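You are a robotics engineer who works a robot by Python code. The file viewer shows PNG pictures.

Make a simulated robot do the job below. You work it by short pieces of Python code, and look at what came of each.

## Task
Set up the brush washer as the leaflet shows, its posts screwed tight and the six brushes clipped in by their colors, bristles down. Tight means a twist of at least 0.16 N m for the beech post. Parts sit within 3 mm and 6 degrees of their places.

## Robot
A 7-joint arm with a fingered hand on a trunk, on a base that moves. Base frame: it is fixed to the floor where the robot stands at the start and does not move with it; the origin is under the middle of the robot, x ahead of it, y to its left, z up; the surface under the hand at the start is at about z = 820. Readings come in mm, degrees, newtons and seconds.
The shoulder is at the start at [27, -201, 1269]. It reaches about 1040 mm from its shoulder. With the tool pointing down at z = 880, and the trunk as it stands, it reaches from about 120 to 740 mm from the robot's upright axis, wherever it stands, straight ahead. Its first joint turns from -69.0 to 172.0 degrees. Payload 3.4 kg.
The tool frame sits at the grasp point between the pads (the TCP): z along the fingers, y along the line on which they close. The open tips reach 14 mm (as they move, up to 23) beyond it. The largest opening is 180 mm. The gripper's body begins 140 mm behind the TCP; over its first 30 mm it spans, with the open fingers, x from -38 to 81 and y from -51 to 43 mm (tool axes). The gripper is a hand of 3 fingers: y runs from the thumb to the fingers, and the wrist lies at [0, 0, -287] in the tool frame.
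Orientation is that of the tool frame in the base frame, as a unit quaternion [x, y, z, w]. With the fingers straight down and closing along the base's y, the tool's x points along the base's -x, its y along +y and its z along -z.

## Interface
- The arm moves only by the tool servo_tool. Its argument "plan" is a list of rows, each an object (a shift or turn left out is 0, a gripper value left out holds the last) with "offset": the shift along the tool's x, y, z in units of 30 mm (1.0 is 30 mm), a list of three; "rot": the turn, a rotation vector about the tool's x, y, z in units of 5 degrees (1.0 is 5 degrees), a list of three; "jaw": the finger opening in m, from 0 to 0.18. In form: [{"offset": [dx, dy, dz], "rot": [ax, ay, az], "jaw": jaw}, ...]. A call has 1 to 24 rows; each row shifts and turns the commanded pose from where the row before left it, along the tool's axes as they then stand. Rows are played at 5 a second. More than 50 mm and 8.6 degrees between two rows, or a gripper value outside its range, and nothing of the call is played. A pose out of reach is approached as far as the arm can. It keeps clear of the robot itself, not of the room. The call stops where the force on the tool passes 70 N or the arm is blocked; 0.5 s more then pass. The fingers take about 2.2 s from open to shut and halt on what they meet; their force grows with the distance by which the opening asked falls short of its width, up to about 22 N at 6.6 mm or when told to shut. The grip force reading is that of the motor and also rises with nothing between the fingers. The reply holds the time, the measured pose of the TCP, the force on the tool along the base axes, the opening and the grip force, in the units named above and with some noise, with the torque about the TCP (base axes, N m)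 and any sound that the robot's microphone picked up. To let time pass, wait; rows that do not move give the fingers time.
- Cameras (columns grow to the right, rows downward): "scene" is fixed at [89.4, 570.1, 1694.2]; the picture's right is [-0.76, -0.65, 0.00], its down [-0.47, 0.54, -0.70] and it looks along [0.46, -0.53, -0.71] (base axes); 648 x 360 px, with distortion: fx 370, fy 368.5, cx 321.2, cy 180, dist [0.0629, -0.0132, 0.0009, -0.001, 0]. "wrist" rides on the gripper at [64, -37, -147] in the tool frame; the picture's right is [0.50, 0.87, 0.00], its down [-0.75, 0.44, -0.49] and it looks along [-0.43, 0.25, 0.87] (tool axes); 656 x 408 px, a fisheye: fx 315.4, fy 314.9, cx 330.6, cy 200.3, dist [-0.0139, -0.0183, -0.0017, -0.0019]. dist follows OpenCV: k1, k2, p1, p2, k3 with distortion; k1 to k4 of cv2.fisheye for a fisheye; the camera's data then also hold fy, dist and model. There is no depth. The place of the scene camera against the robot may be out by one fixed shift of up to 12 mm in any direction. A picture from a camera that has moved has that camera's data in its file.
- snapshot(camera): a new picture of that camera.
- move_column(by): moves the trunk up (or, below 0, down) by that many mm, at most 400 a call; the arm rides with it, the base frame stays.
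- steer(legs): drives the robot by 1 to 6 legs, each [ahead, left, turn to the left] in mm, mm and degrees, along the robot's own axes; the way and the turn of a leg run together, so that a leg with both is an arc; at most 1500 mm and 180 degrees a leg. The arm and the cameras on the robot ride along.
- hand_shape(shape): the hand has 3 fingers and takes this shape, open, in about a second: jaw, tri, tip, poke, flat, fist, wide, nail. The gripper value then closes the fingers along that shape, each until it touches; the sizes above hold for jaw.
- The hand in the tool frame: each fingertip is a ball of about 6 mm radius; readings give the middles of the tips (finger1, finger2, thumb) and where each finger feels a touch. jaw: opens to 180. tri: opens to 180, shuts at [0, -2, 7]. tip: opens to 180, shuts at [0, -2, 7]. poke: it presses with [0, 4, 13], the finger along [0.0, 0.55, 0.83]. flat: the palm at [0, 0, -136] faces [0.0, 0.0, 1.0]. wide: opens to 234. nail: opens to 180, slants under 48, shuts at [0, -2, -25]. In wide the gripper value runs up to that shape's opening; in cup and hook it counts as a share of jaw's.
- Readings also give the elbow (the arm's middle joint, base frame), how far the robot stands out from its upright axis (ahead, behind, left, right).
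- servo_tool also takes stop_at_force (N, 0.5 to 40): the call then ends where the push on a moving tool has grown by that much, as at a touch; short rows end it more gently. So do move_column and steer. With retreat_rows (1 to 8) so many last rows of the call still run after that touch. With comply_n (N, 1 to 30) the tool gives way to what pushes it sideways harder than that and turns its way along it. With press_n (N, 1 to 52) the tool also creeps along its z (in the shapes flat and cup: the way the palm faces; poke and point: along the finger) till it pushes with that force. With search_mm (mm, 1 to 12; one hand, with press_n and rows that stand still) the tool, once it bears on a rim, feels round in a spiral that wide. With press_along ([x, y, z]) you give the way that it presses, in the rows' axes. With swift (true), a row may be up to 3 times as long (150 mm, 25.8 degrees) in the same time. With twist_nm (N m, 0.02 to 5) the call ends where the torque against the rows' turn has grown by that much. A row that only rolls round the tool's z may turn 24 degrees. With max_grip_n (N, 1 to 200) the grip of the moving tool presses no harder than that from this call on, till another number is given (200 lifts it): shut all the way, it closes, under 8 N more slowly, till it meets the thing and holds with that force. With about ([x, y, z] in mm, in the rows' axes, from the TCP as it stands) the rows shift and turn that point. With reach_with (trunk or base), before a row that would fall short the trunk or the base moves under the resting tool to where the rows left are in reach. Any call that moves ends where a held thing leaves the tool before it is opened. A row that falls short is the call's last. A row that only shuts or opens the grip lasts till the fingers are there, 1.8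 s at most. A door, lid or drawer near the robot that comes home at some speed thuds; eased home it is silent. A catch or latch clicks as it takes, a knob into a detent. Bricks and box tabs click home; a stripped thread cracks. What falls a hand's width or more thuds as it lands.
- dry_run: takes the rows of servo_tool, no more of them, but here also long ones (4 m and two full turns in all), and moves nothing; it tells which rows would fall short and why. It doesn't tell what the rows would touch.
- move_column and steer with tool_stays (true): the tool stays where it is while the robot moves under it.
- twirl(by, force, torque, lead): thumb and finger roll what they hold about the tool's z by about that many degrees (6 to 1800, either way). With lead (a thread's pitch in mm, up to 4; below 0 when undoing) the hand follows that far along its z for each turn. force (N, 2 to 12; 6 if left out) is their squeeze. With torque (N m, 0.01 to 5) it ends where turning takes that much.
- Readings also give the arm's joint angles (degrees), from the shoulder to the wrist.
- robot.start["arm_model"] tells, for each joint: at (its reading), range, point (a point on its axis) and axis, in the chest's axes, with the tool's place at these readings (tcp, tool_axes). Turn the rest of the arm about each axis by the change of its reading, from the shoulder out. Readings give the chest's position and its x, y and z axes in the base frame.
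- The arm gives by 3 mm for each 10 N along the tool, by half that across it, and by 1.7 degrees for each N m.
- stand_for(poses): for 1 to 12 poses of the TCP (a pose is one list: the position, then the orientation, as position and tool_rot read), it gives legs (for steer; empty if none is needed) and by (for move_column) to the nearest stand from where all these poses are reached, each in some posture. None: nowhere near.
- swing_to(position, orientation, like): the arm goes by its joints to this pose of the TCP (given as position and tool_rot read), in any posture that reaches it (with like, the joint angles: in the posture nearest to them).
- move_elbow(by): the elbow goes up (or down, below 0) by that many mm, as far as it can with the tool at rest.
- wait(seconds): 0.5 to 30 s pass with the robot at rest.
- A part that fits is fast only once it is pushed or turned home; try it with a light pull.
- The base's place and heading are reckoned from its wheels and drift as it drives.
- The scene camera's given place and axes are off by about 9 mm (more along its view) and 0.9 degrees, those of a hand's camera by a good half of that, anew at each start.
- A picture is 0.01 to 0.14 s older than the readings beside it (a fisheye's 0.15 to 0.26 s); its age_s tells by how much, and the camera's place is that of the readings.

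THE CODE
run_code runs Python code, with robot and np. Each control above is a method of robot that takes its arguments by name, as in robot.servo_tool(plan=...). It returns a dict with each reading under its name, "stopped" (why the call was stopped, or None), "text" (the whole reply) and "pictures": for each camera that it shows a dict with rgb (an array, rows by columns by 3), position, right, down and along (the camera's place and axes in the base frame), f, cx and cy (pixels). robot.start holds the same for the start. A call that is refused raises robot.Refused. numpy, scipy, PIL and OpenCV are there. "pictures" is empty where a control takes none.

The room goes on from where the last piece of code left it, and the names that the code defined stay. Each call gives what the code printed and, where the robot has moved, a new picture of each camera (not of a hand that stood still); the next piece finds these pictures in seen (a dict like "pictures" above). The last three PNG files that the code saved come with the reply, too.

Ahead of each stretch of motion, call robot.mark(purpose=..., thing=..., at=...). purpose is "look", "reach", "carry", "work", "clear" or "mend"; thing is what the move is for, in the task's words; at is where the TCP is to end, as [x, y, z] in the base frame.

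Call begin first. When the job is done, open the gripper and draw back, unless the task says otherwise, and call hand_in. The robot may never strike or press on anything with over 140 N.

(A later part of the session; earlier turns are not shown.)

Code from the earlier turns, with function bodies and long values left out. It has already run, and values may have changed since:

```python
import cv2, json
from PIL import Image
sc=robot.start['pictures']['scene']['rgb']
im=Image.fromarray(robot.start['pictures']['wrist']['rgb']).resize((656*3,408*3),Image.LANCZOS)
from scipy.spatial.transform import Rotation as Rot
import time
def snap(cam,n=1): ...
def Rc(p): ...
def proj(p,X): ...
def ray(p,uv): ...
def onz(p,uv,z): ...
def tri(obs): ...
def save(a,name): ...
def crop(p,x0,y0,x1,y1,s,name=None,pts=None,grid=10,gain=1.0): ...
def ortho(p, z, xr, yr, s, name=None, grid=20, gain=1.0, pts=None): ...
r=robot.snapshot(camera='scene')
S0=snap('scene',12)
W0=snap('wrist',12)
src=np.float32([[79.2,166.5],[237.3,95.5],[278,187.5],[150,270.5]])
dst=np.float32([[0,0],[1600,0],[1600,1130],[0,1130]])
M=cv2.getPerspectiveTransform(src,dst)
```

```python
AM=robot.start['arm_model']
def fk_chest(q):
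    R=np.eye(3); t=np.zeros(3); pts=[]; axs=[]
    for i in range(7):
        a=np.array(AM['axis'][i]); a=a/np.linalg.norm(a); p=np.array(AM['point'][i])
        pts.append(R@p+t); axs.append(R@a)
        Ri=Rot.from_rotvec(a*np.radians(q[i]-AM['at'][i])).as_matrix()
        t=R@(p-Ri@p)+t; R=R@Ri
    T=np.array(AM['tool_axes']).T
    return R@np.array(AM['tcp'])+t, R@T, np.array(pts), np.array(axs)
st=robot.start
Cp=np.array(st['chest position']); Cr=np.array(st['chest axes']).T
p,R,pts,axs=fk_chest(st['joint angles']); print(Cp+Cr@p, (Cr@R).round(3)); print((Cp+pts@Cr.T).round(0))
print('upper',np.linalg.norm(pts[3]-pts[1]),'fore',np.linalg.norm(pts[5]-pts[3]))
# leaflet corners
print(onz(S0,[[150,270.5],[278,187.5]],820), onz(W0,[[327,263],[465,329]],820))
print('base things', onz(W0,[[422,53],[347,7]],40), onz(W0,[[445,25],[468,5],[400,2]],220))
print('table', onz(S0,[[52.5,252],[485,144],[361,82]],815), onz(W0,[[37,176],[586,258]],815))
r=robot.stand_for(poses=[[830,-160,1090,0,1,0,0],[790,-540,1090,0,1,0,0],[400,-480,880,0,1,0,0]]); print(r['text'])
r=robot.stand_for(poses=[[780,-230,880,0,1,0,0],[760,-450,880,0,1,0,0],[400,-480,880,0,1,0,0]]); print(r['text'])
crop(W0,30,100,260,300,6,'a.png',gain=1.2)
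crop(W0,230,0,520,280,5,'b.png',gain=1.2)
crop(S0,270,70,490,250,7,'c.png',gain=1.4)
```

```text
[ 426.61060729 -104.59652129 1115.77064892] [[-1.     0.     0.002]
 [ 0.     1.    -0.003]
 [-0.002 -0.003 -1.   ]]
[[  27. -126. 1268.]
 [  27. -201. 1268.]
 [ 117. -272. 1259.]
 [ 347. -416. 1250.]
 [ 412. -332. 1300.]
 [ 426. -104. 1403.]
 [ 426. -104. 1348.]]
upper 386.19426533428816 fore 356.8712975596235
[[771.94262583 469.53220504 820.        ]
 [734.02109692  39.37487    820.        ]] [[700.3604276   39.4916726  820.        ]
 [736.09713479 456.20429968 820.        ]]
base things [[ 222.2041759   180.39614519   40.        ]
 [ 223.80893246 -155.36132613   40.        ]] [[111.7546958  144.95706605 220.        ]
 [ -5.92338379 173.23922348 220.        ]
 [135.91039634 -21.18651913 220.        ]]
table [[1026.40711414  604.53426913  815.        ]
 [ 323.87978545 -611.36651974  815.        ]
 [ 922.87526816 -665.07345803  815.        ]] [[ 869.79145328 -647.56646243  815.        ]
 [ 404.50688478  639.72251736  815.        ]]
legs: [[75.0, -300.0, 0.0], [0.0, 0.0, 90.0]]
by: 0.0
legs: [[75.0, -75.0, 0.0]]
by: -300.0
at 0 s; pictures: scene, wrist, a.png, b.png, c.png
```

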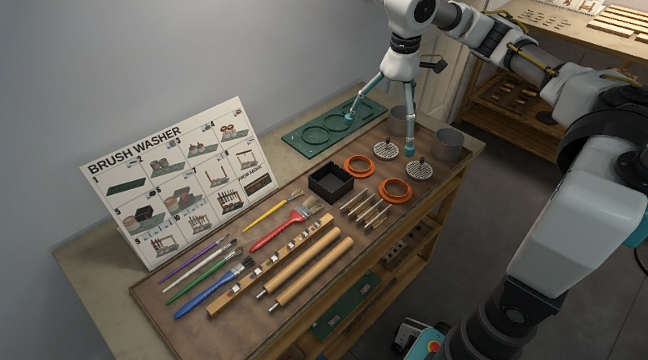

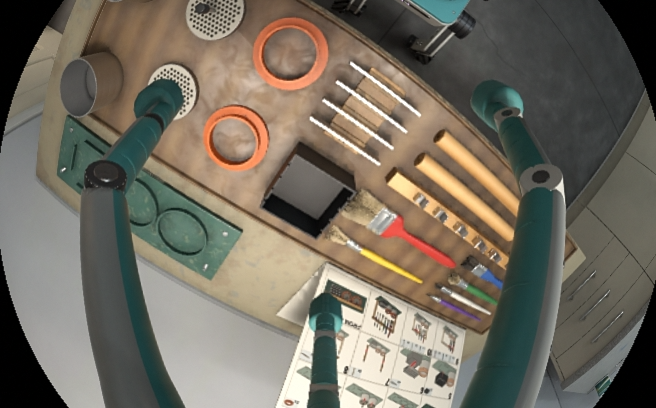

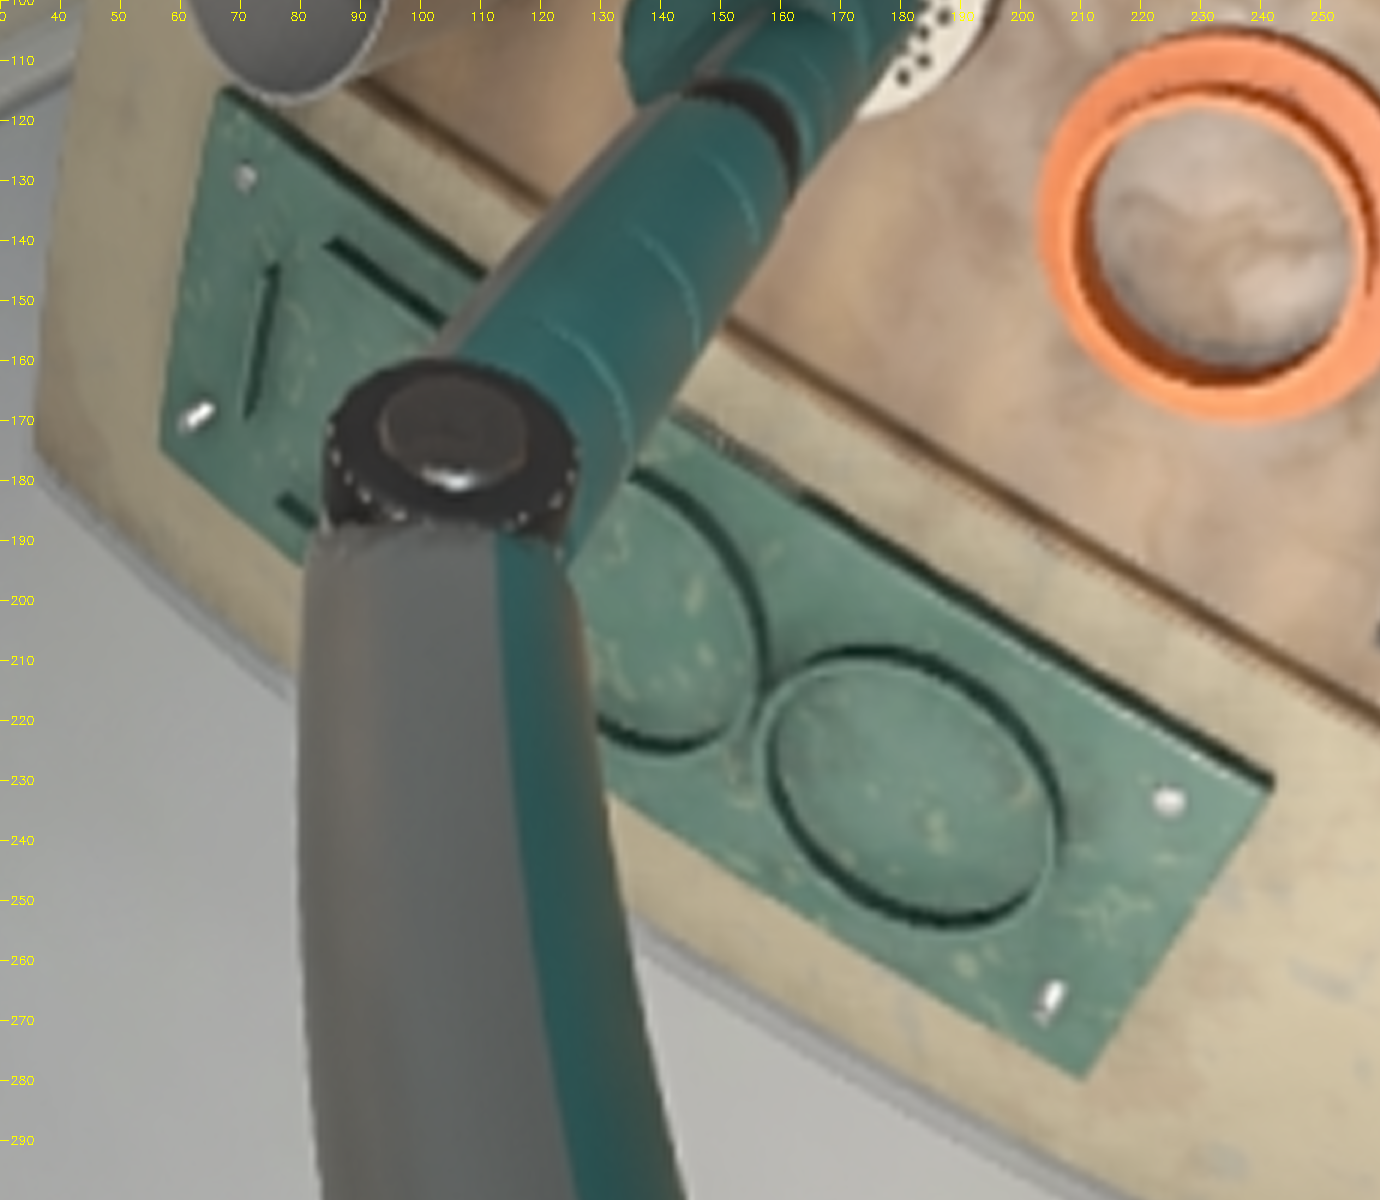

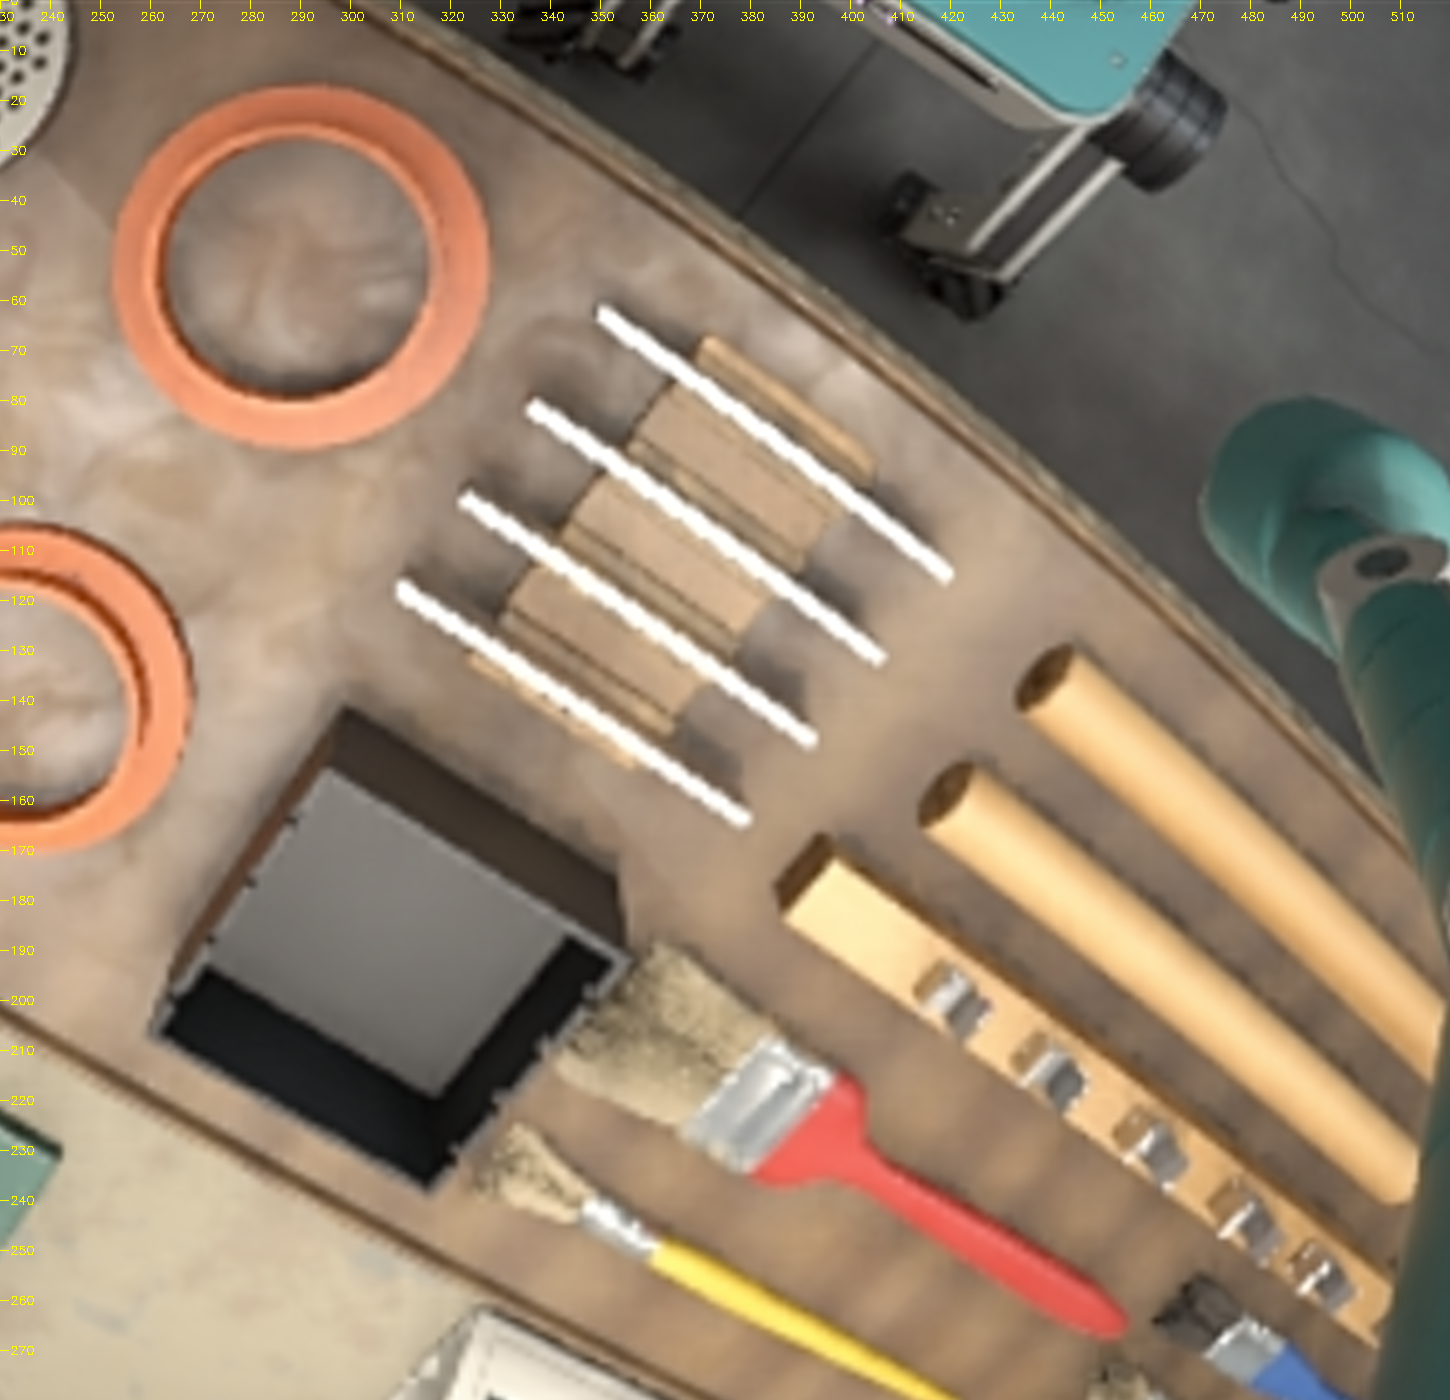

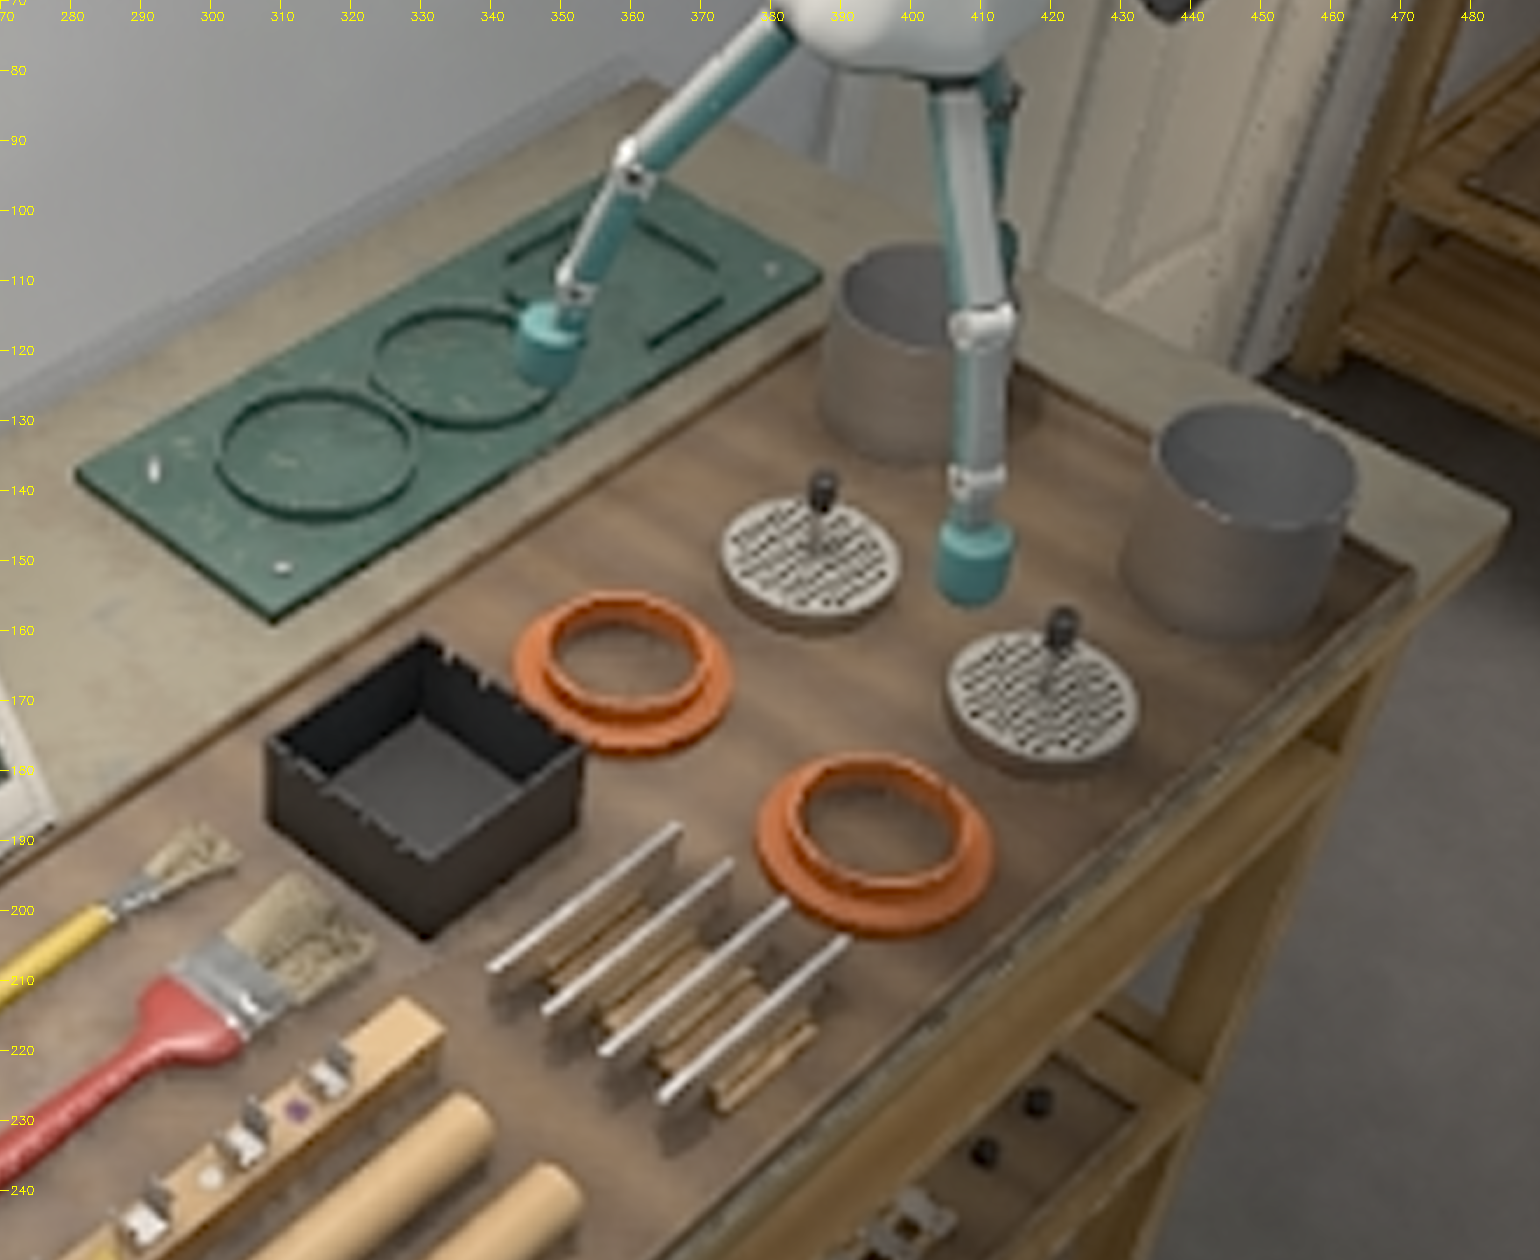

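```python
obj=np.float32([[0,0,0],[420,0,0],[420,297,0],[0,297,0]])
K=np.array([[S0['f'],0,S0['cx']],[0,S0['fy'],S0['cy']],[0,0,1]])
ok,rv,tv=cv2.solvePnP(obj,src,K,S0['dist'],flags=cv2.SOLVEPNP_IPPE)
Lw=(Rc(S0)@(cv2.Rodrigues(rv)[0]@obj.T+tv)).T+S0['position']; print(Lw.round(0))
Ln=np.cross(Lw[3]-Lw[0],Lw[1]-Lw[0]); Ln/=np.linalg.norm(Ln); print(Ln)
last=dict(robot.start)
def Rq(q): return Rot.from_quat(q).as_matrix()
def cur(): return np.array(last['position'],float),Rq(last['tool_rot'])
def Rz(a): return Rot.from_euler('z',a,degrees=True).as_matrix()
def Ry(a): return Rot.from_euler('y',a,degrees=True).as_matrix()
def Rx(a): return Rot.from_euler('x',a,degrees=True).as_matrix()
RD=np.diag([-1.,1,-1])
def show(r):
    global last
    if 'position' in r:
        last=r
    ks=['time_s','position','tool_rot','force','wrist_torque','opening','gripper_force','fingertips','joint angles','elbow','robot x, y, heading','chest position','trunk travel left (down, up)']
    print('stopped:',r.get('stopped'))
    print(r['text'])
def rows_for(wps,start=None,step=45,astep=8.0,ease=True):
    # wps: list of (pos,R,jaw or None[,step])
    p,R=start if start is not None else cur()
    rows=[]; 
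    for w in wps:
        p1=np.array(w[0],float); R1=w[1] if w[1] is not None else R; jaw=w[2] if len(w)>2 else None
        s=w[3] if len(w)>3 else step
        rv=Rot.from_matrix(R.T@R1).as_rotvec()
        n=max(1,int(np.ceil(max(np.linalg.norm(p1-p)/s,np.degrees(np.linalg.norm(rv))/astep)-1e-6)))
        d=(p1-p)/n; dR=Rot.from_rotvec(rv/n).as_matrix()
        for i in range(n):
            row={'offset':(R.T@d/30).tolist(),'rot':(np.degrees(rv/n)/5).tolist()}
            if jaw is not None: row['jaw']=float(jaw)/1000
            rows.append(row); R=R@dR; p=p+d
    return rows
def dry(wps,start=None,**k):
    rows=rows_for(wps,start,**k)
    if len(rows)>24: rows=rows_for(wps,start,step=100,astep=20)
    r=robot.dry_run(plan=rows); print(len(rows),'rows;',r['text']); return r
def go(wps,step=45,astep=8.0,start=None,quiet=False,**kw):
    global last
    rows=rows_for(wps,start,step=step,astep=astep)
    for i in range(0,len(rows),24):
        r=robot.servo_tool(plan=rows[i:i+24],**kw); last=r
        if r['stopped']: break
    if not quiet: brief(r)
    return r
def brief(r):
    R=Rq(r['tool_rot'])
    print('t',r['time_s'],'stopped:',r['stopped'],'| pos',r['position'],'z',R[:,2].round(3),'y',R[:,1].round(3),'F',r['force'],'T',r['wrist_torque'],'open',r['opening'],'gf',r['gripper_force'])
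    print('   q',r['joint angles'],'tips',r['fingertips'])
    known={'stopped','text','time_s','position','tool_rot','force','wrist_torque','opening','gripper_force','shape','fingertips','joint angles','elbow','trunk travel left (down, up)','robot x, y, heading','stands out','chest position','chest axes','pictures'}
    ex={k:v for k,v in r.items() if k not in known}
    if ex: print('   ',ex)
CAMP=np.array([64.,-37,-147]); CAMR=np.array([[0.5,0.866,0],[-0.754,0.435,-0.492],[-0.426,0.246,0.871]]).T
def fake(p,R):
    d=dict(W0); M=R@CAMR; d['position']=p+R@CAMP; d['right'],d['down'],d['along']=M.T; return d
Lw2=Lw+(np.array([700,39.5,820])-Lw[2])
for P,Rl in [(np.array([655,215,1020.]),Ry(-28)@RD),(np.array([670,240,1010.]),Rz(-8)@Ry(-28)@RD)]:
    f=fake(P,Rl); print(proj(f,Lw2).round(0),f['position'],f['along'],'tip clearances',[(round((P+Rl@np.array(t)-Lw2[0])@Ln)) for t in last['fingertips']])
    dry([(P,Rl)])
```

```text
[[ 881.  460. 1127.]
 [ 862.   41. 1110.]
 [ 710.   58.  855.]
 [ 730.  477.  872.]]
[-0.858665    0.01940241  0.51216986]
[[395. 387.]
 [ 73. 236.]
 [215.  -4.]
 [499. 187.]] [ 529.47903433  178.         1119.74711613] [ 0.78504541  0.246      -0.56905247] tip clearances [183, 96, 138]
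10 rows; every row is in reach
fingertips at the last pose, as now bent (base frame): [[584.0, 264.0, 975.0], [731.0, 264.0, 1053.0], [657.0, 120.0, 1015.0]]
[[417. 395.]
 [ 74. 249.]
 [195.   3.]
 [517. 168.]] [ 540.551191    220.82922348 1109.74711613] [ 0.81164198  0.13434874 -0.56905247] tip clearances [159, 74, 132]
10 rows; every row is in reach
fingertips at the last pose, as now bent (base frame): [[606.0, 299.0, 965.0], [751.0, 278.0, 1043.0], [659.0, 146.0, 1004.0]]
at 0 s; pictures: scene, wrist
```

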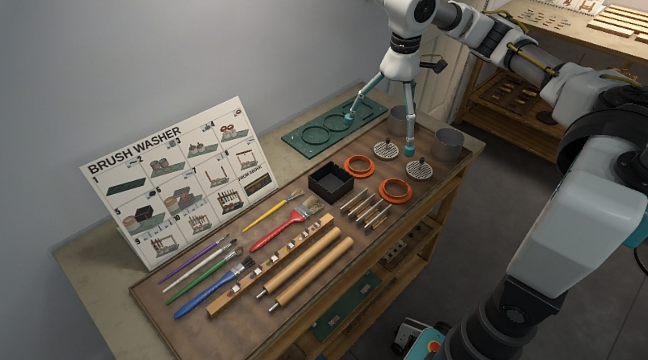

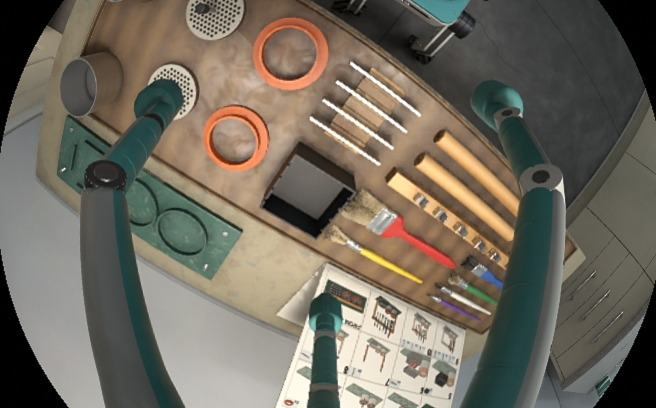

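```python
V={'W0':W0}
def shot(name,n=6):
    p=snap('wrist',n); 
    # tool pose from the nominal camera mount
    V[name]=p; p['tool']=cur(); p['odo']=last['robot x, y, heading']; p['rd']={k:v for k,v in last.items() if k not in('pictures','text')}
    return p
W0['tool']=(np.array(robot.start['position']),Rq(robot.start['tool_rot'])); W0['odo']=robot.start['robot x, y, heading']; W0['rd']={k:v for k,v in robot.start.items() if k not in('pictures','text')}
robot.mark(purpose='look',thing='leaflet',at=[660,225,1010])
r=go([((535,110,1060),Ry(-8)@RD)])
print(r['text'])
time.sleep(0.4)
W1=shot('W1'); S1=snap('scene',6)
r=go([((660,225,1010),Rz(-4)@Ry(-28)@RD)])
time.sleep(0.4)
W2=shot('W2',10); S2=snap('scene',6)
crop(W1,0,0,656,408,2.8,'a.png',grid=20)
crop(W2,0,0,656,408,2.8,'b.png',grid=20)
```

```text
t 1.9 stopped: None | pos [539.7, 108.4, 1058.9] z [ 0.134 -0.004 -0.991] y [ 0.004  1.    -0.004] F [-0.7, -0.5, 0.6] T [0.0, -0.04, 0.01] open 179.8 gf 0.1
   q [98.6, 9.5, -86.4, 79.4, -91.6, 93.5, 160.0] tips [[83.5, 48.2, 7.1], [-82.6, 48.0, 7.3], [0.4, -96.1, 6.1]]
    {"joints allow a turn about the tool's z of": [10.0, -330.0]}
time_s: 1.9
position: [539.7, 108.4, 1058.9]
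tool_rot: [0.002, 0.998, -0.002, 0.067]
force: [-0.7, -0.5, 0.6]
wrist_torque: [0.0, -0.04, 0.01]
opening: 179.8
gripper_force: 0.1
shape: jaw
fingertips: [[83.5, 48.2, 7.1], [-82.6, 48.0, 7.3], [0.4, -96.1, 6.1]]
joint angles: [98.6, 9.5, -86.4, 79.4, -91.6, 93.5, 160.0]
elbow: [408.9, -233.3, 1313.4]
joints allow a turn about the tool's z of: [10.0, -330.0]
trunk travel left (down, up): [-375.0, 167.0]
robot x, y, heading: [1.8, -3.5, -0.4]
stands out: [633.0, 255.0, 237.0, 303.0]
chest position: [12.3, -2.8, 1266.1]
chest axes: [[0.9996, 0.0, -0.0289], [0.0, 1.0, 0.0015], [0.0289, -0.0015, 0.9996]]
t 4.0 stopped: None | pos [656.6, 226.0, 1010.0] z [ 0.473 -0.03  -0.881] y [0.067 0.998 0.003] F [0.9, 0.3, 0.1] T [0.02, 0.01, 0.01] open 179.8 gf 0.0
   q [96.7, -10.5, -93.6, 56.0, -110.2, 79.9, 162.8] tips [[83.5, 48.2, 7.1], [-82.6, 48.0, 7.3], [0.4, -96.1, 6.1]]
    {"joints allow a turn about the tool's z of": [10.0, -330.0]}
at 4 s; pictures: scene, wrist, a.png, b.png
```

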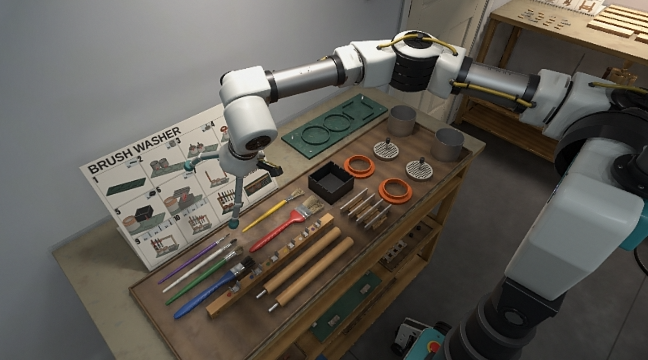

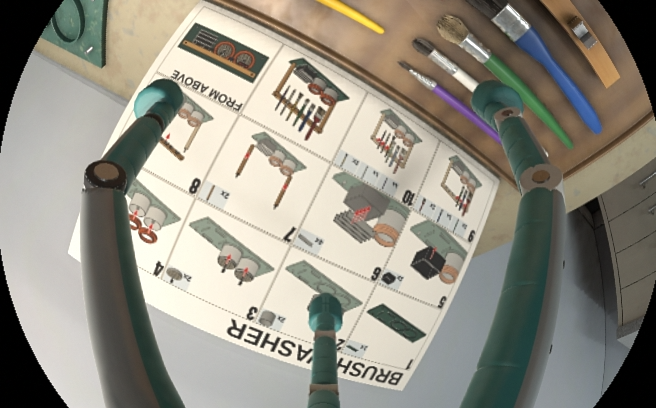

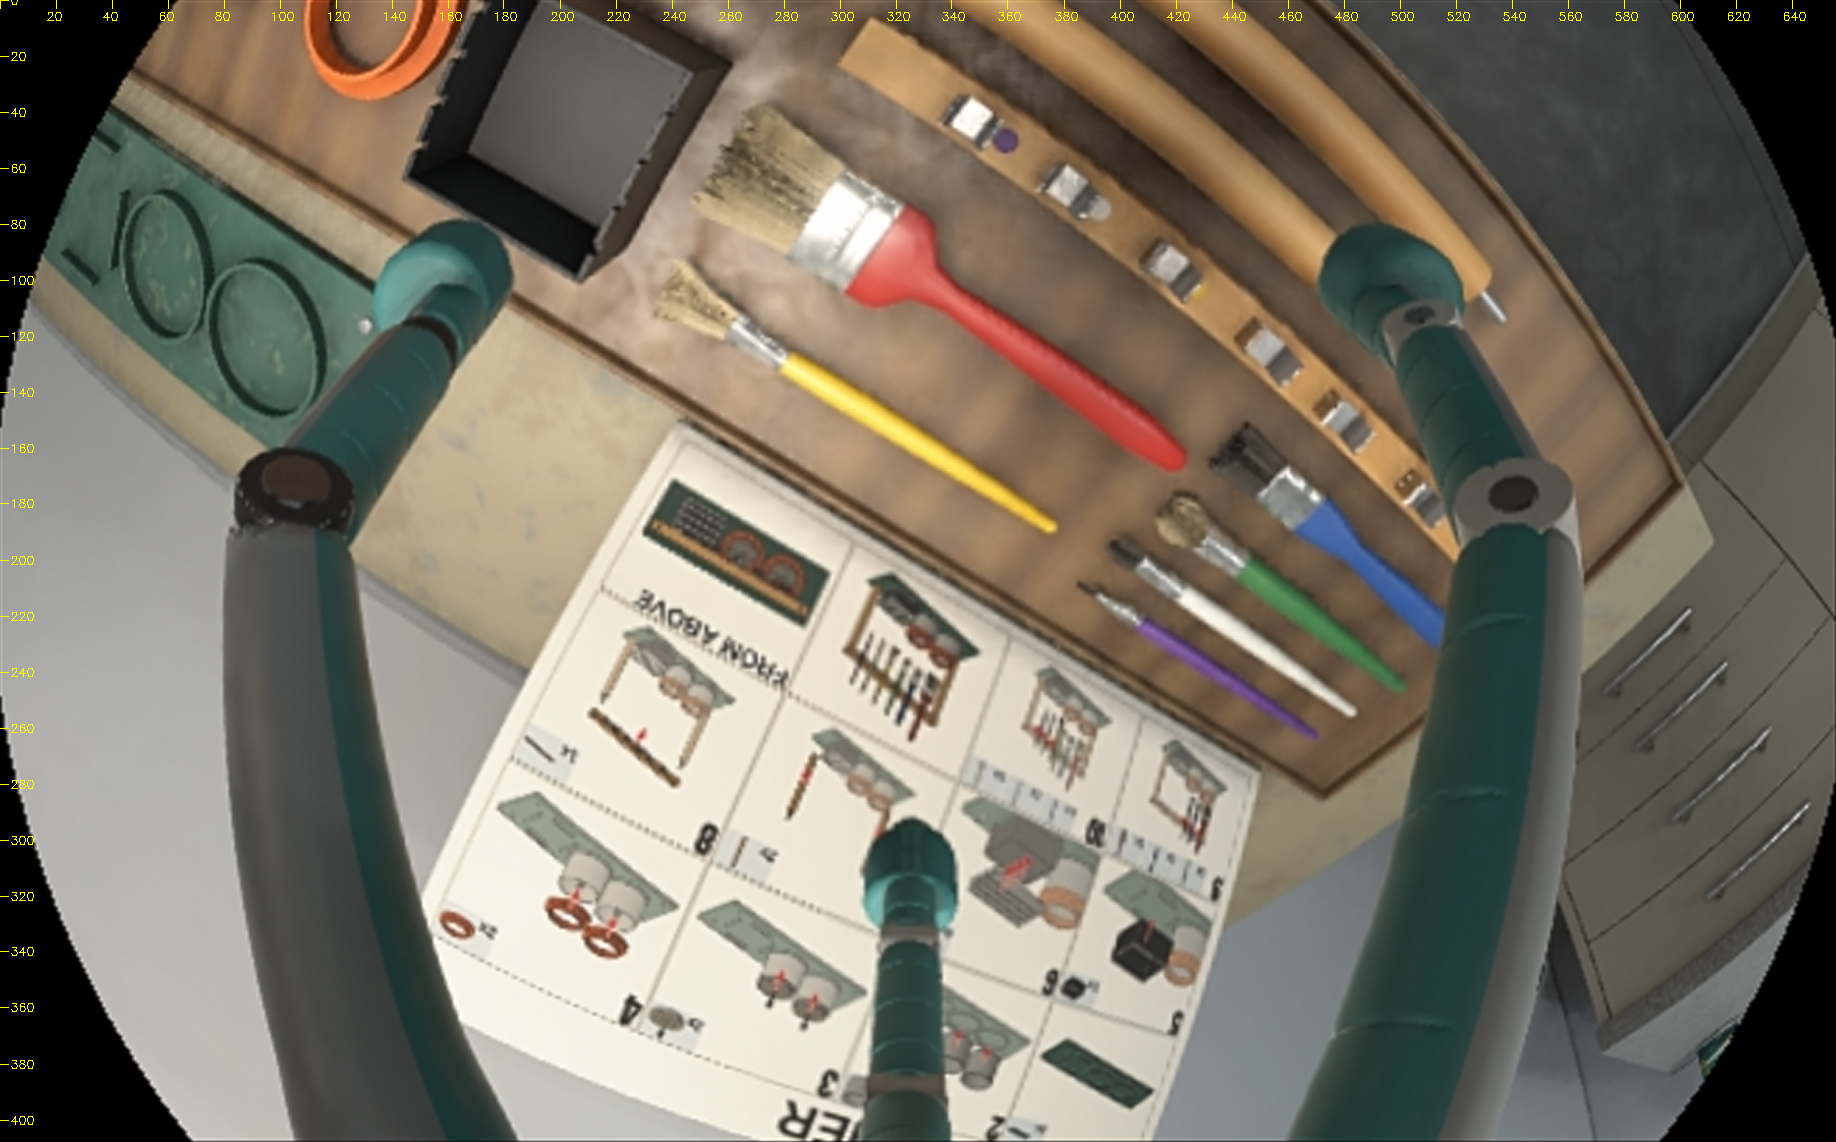

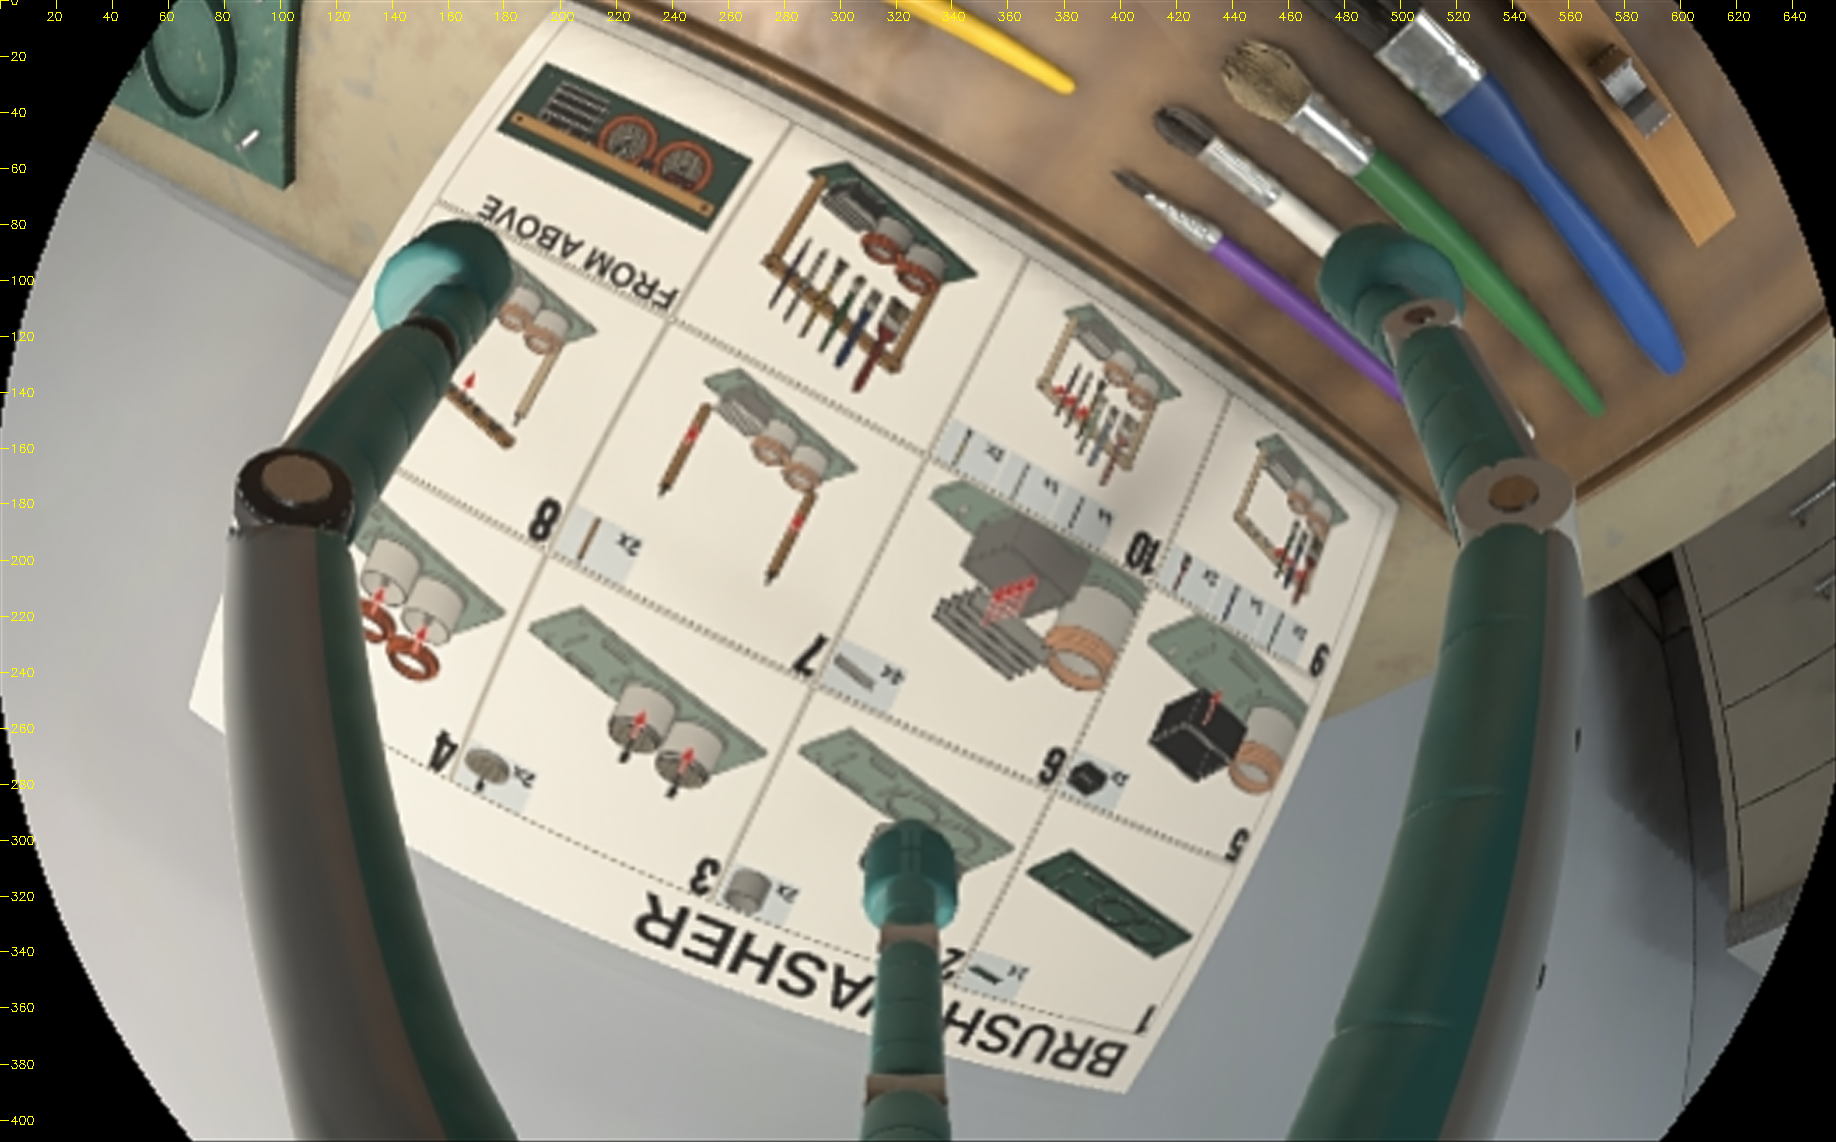

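```python
def tool_of(p):
    R=Rc(p)@CAMR_.T; return p['position']-R@CAMP,R
_p,_R=W0['tool']; CAMR_=_R.T@Rc(W0); print(CAMR_.round(4), _R.T@(W0['position']-_p))
from scipy.spatial.transform import Rotation as Rot
_a=np.array([-64,37,0.]); _a/=np.linalg.norm(_a)
for n in V: 
    p,R=tool_of(V[n]); print(n,p.round(1),V[n]['tool'][0],R[:,2].round(4))
cs=np.array([[1125,1093],[190,707],[575,-8],[1398,503]])/2.8
# plane of the leaflet by two views
X1,e=tri([(W2,np.array([1398,503])/2.8),(W1,np.array([1262,768])/2.8),(W0,np.array([465,329.]))]);print(X1,e)
X2,e=tri([(W2,np.array([793,122])/2.8),(W1,np.array([853,545])/2.8)]);print(X2,e)
X3,e=tri([(W2,np.array([715,903])/2.8),(W1,np.array([838,1098])/2.8)]);print(X3,e)
def rect(p,cs,W,H,box=None,s=1):
    r=ray(p,cs)@Rc(p); n=(r[:,:2]/r[:,2:]).astype(np.float32)
    Hm=cv2.getPerspectiveTransform(np.float32([[0,0],[W,0],[W,H],[0,H]]),n)
    x0,y0,x1,y1=box if box else (0,0,W,H)
    u,v=np.meshgrid(x0+np.arange(int((x1-x0)*s))/s,y0+np.arange(int((y1-y0)*s))/s)
    q=np.stack([u.ravel(),v.ravel(),np.ones(u.size)],1)@Hm.T; q/=q[:,2:]
    uv=proj(p,p['position']+q@Rc(p).T).astype(np.float32)
    return cv2.remap(p['rgb'].astype(np.float32),uv[:,0].reshape(u.shape),uv[:,1].reshape(u.shape),cv2.INTER_LANCZOS4)
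save(rect(W2,cs,420,297,s=4.3),'a.png')
save(rect(W2,cs,420,297,(205,195,420,297),s=9),'b.png')
save(rect(W2,cs,420,297,(0,105,215,210),s=9),'c.png')
```

```text
[[ 4.990e-01 -7.551e-01 -4.253e-01]
 [ 8.666e-01  4.343e-01  2.457e-01]
 [-8.000e-04 -4.912e-01  8.711e-01]] [  63.4         -36.40672689 -146.67310673]
W0 [ 431.  -108.8 1113.7] [ 430.4 -109.4 1114. ] [-0.     0.002 -1.   ]
W1 [ 539.8  108.5 1059.6] [ 539.7  108.4 1058.9] [ 0.1381 -0.004  -0.9904]
W2 [ 656.6  226.6 1009.7] [ 656.6  226.  1010. ] [ 0.4731 -0.0326 -0.8804]
[745.34052853 473.47719763 807.21454478] [array([-1.3,  1.3]), array([ 0.4, -0.6]), array([ 0.3, -0.3])]
[708.84619151 145.3606158  831.51514693] [array([-2. ,  2.8]), array([ 1.4, -2.1])]
[ 852.11614293  236.83149507 1057.50336242] [array([-0., -0.]), array([0., 0.])]
at 4 s; pictures: a.png, b.png, c.png
```

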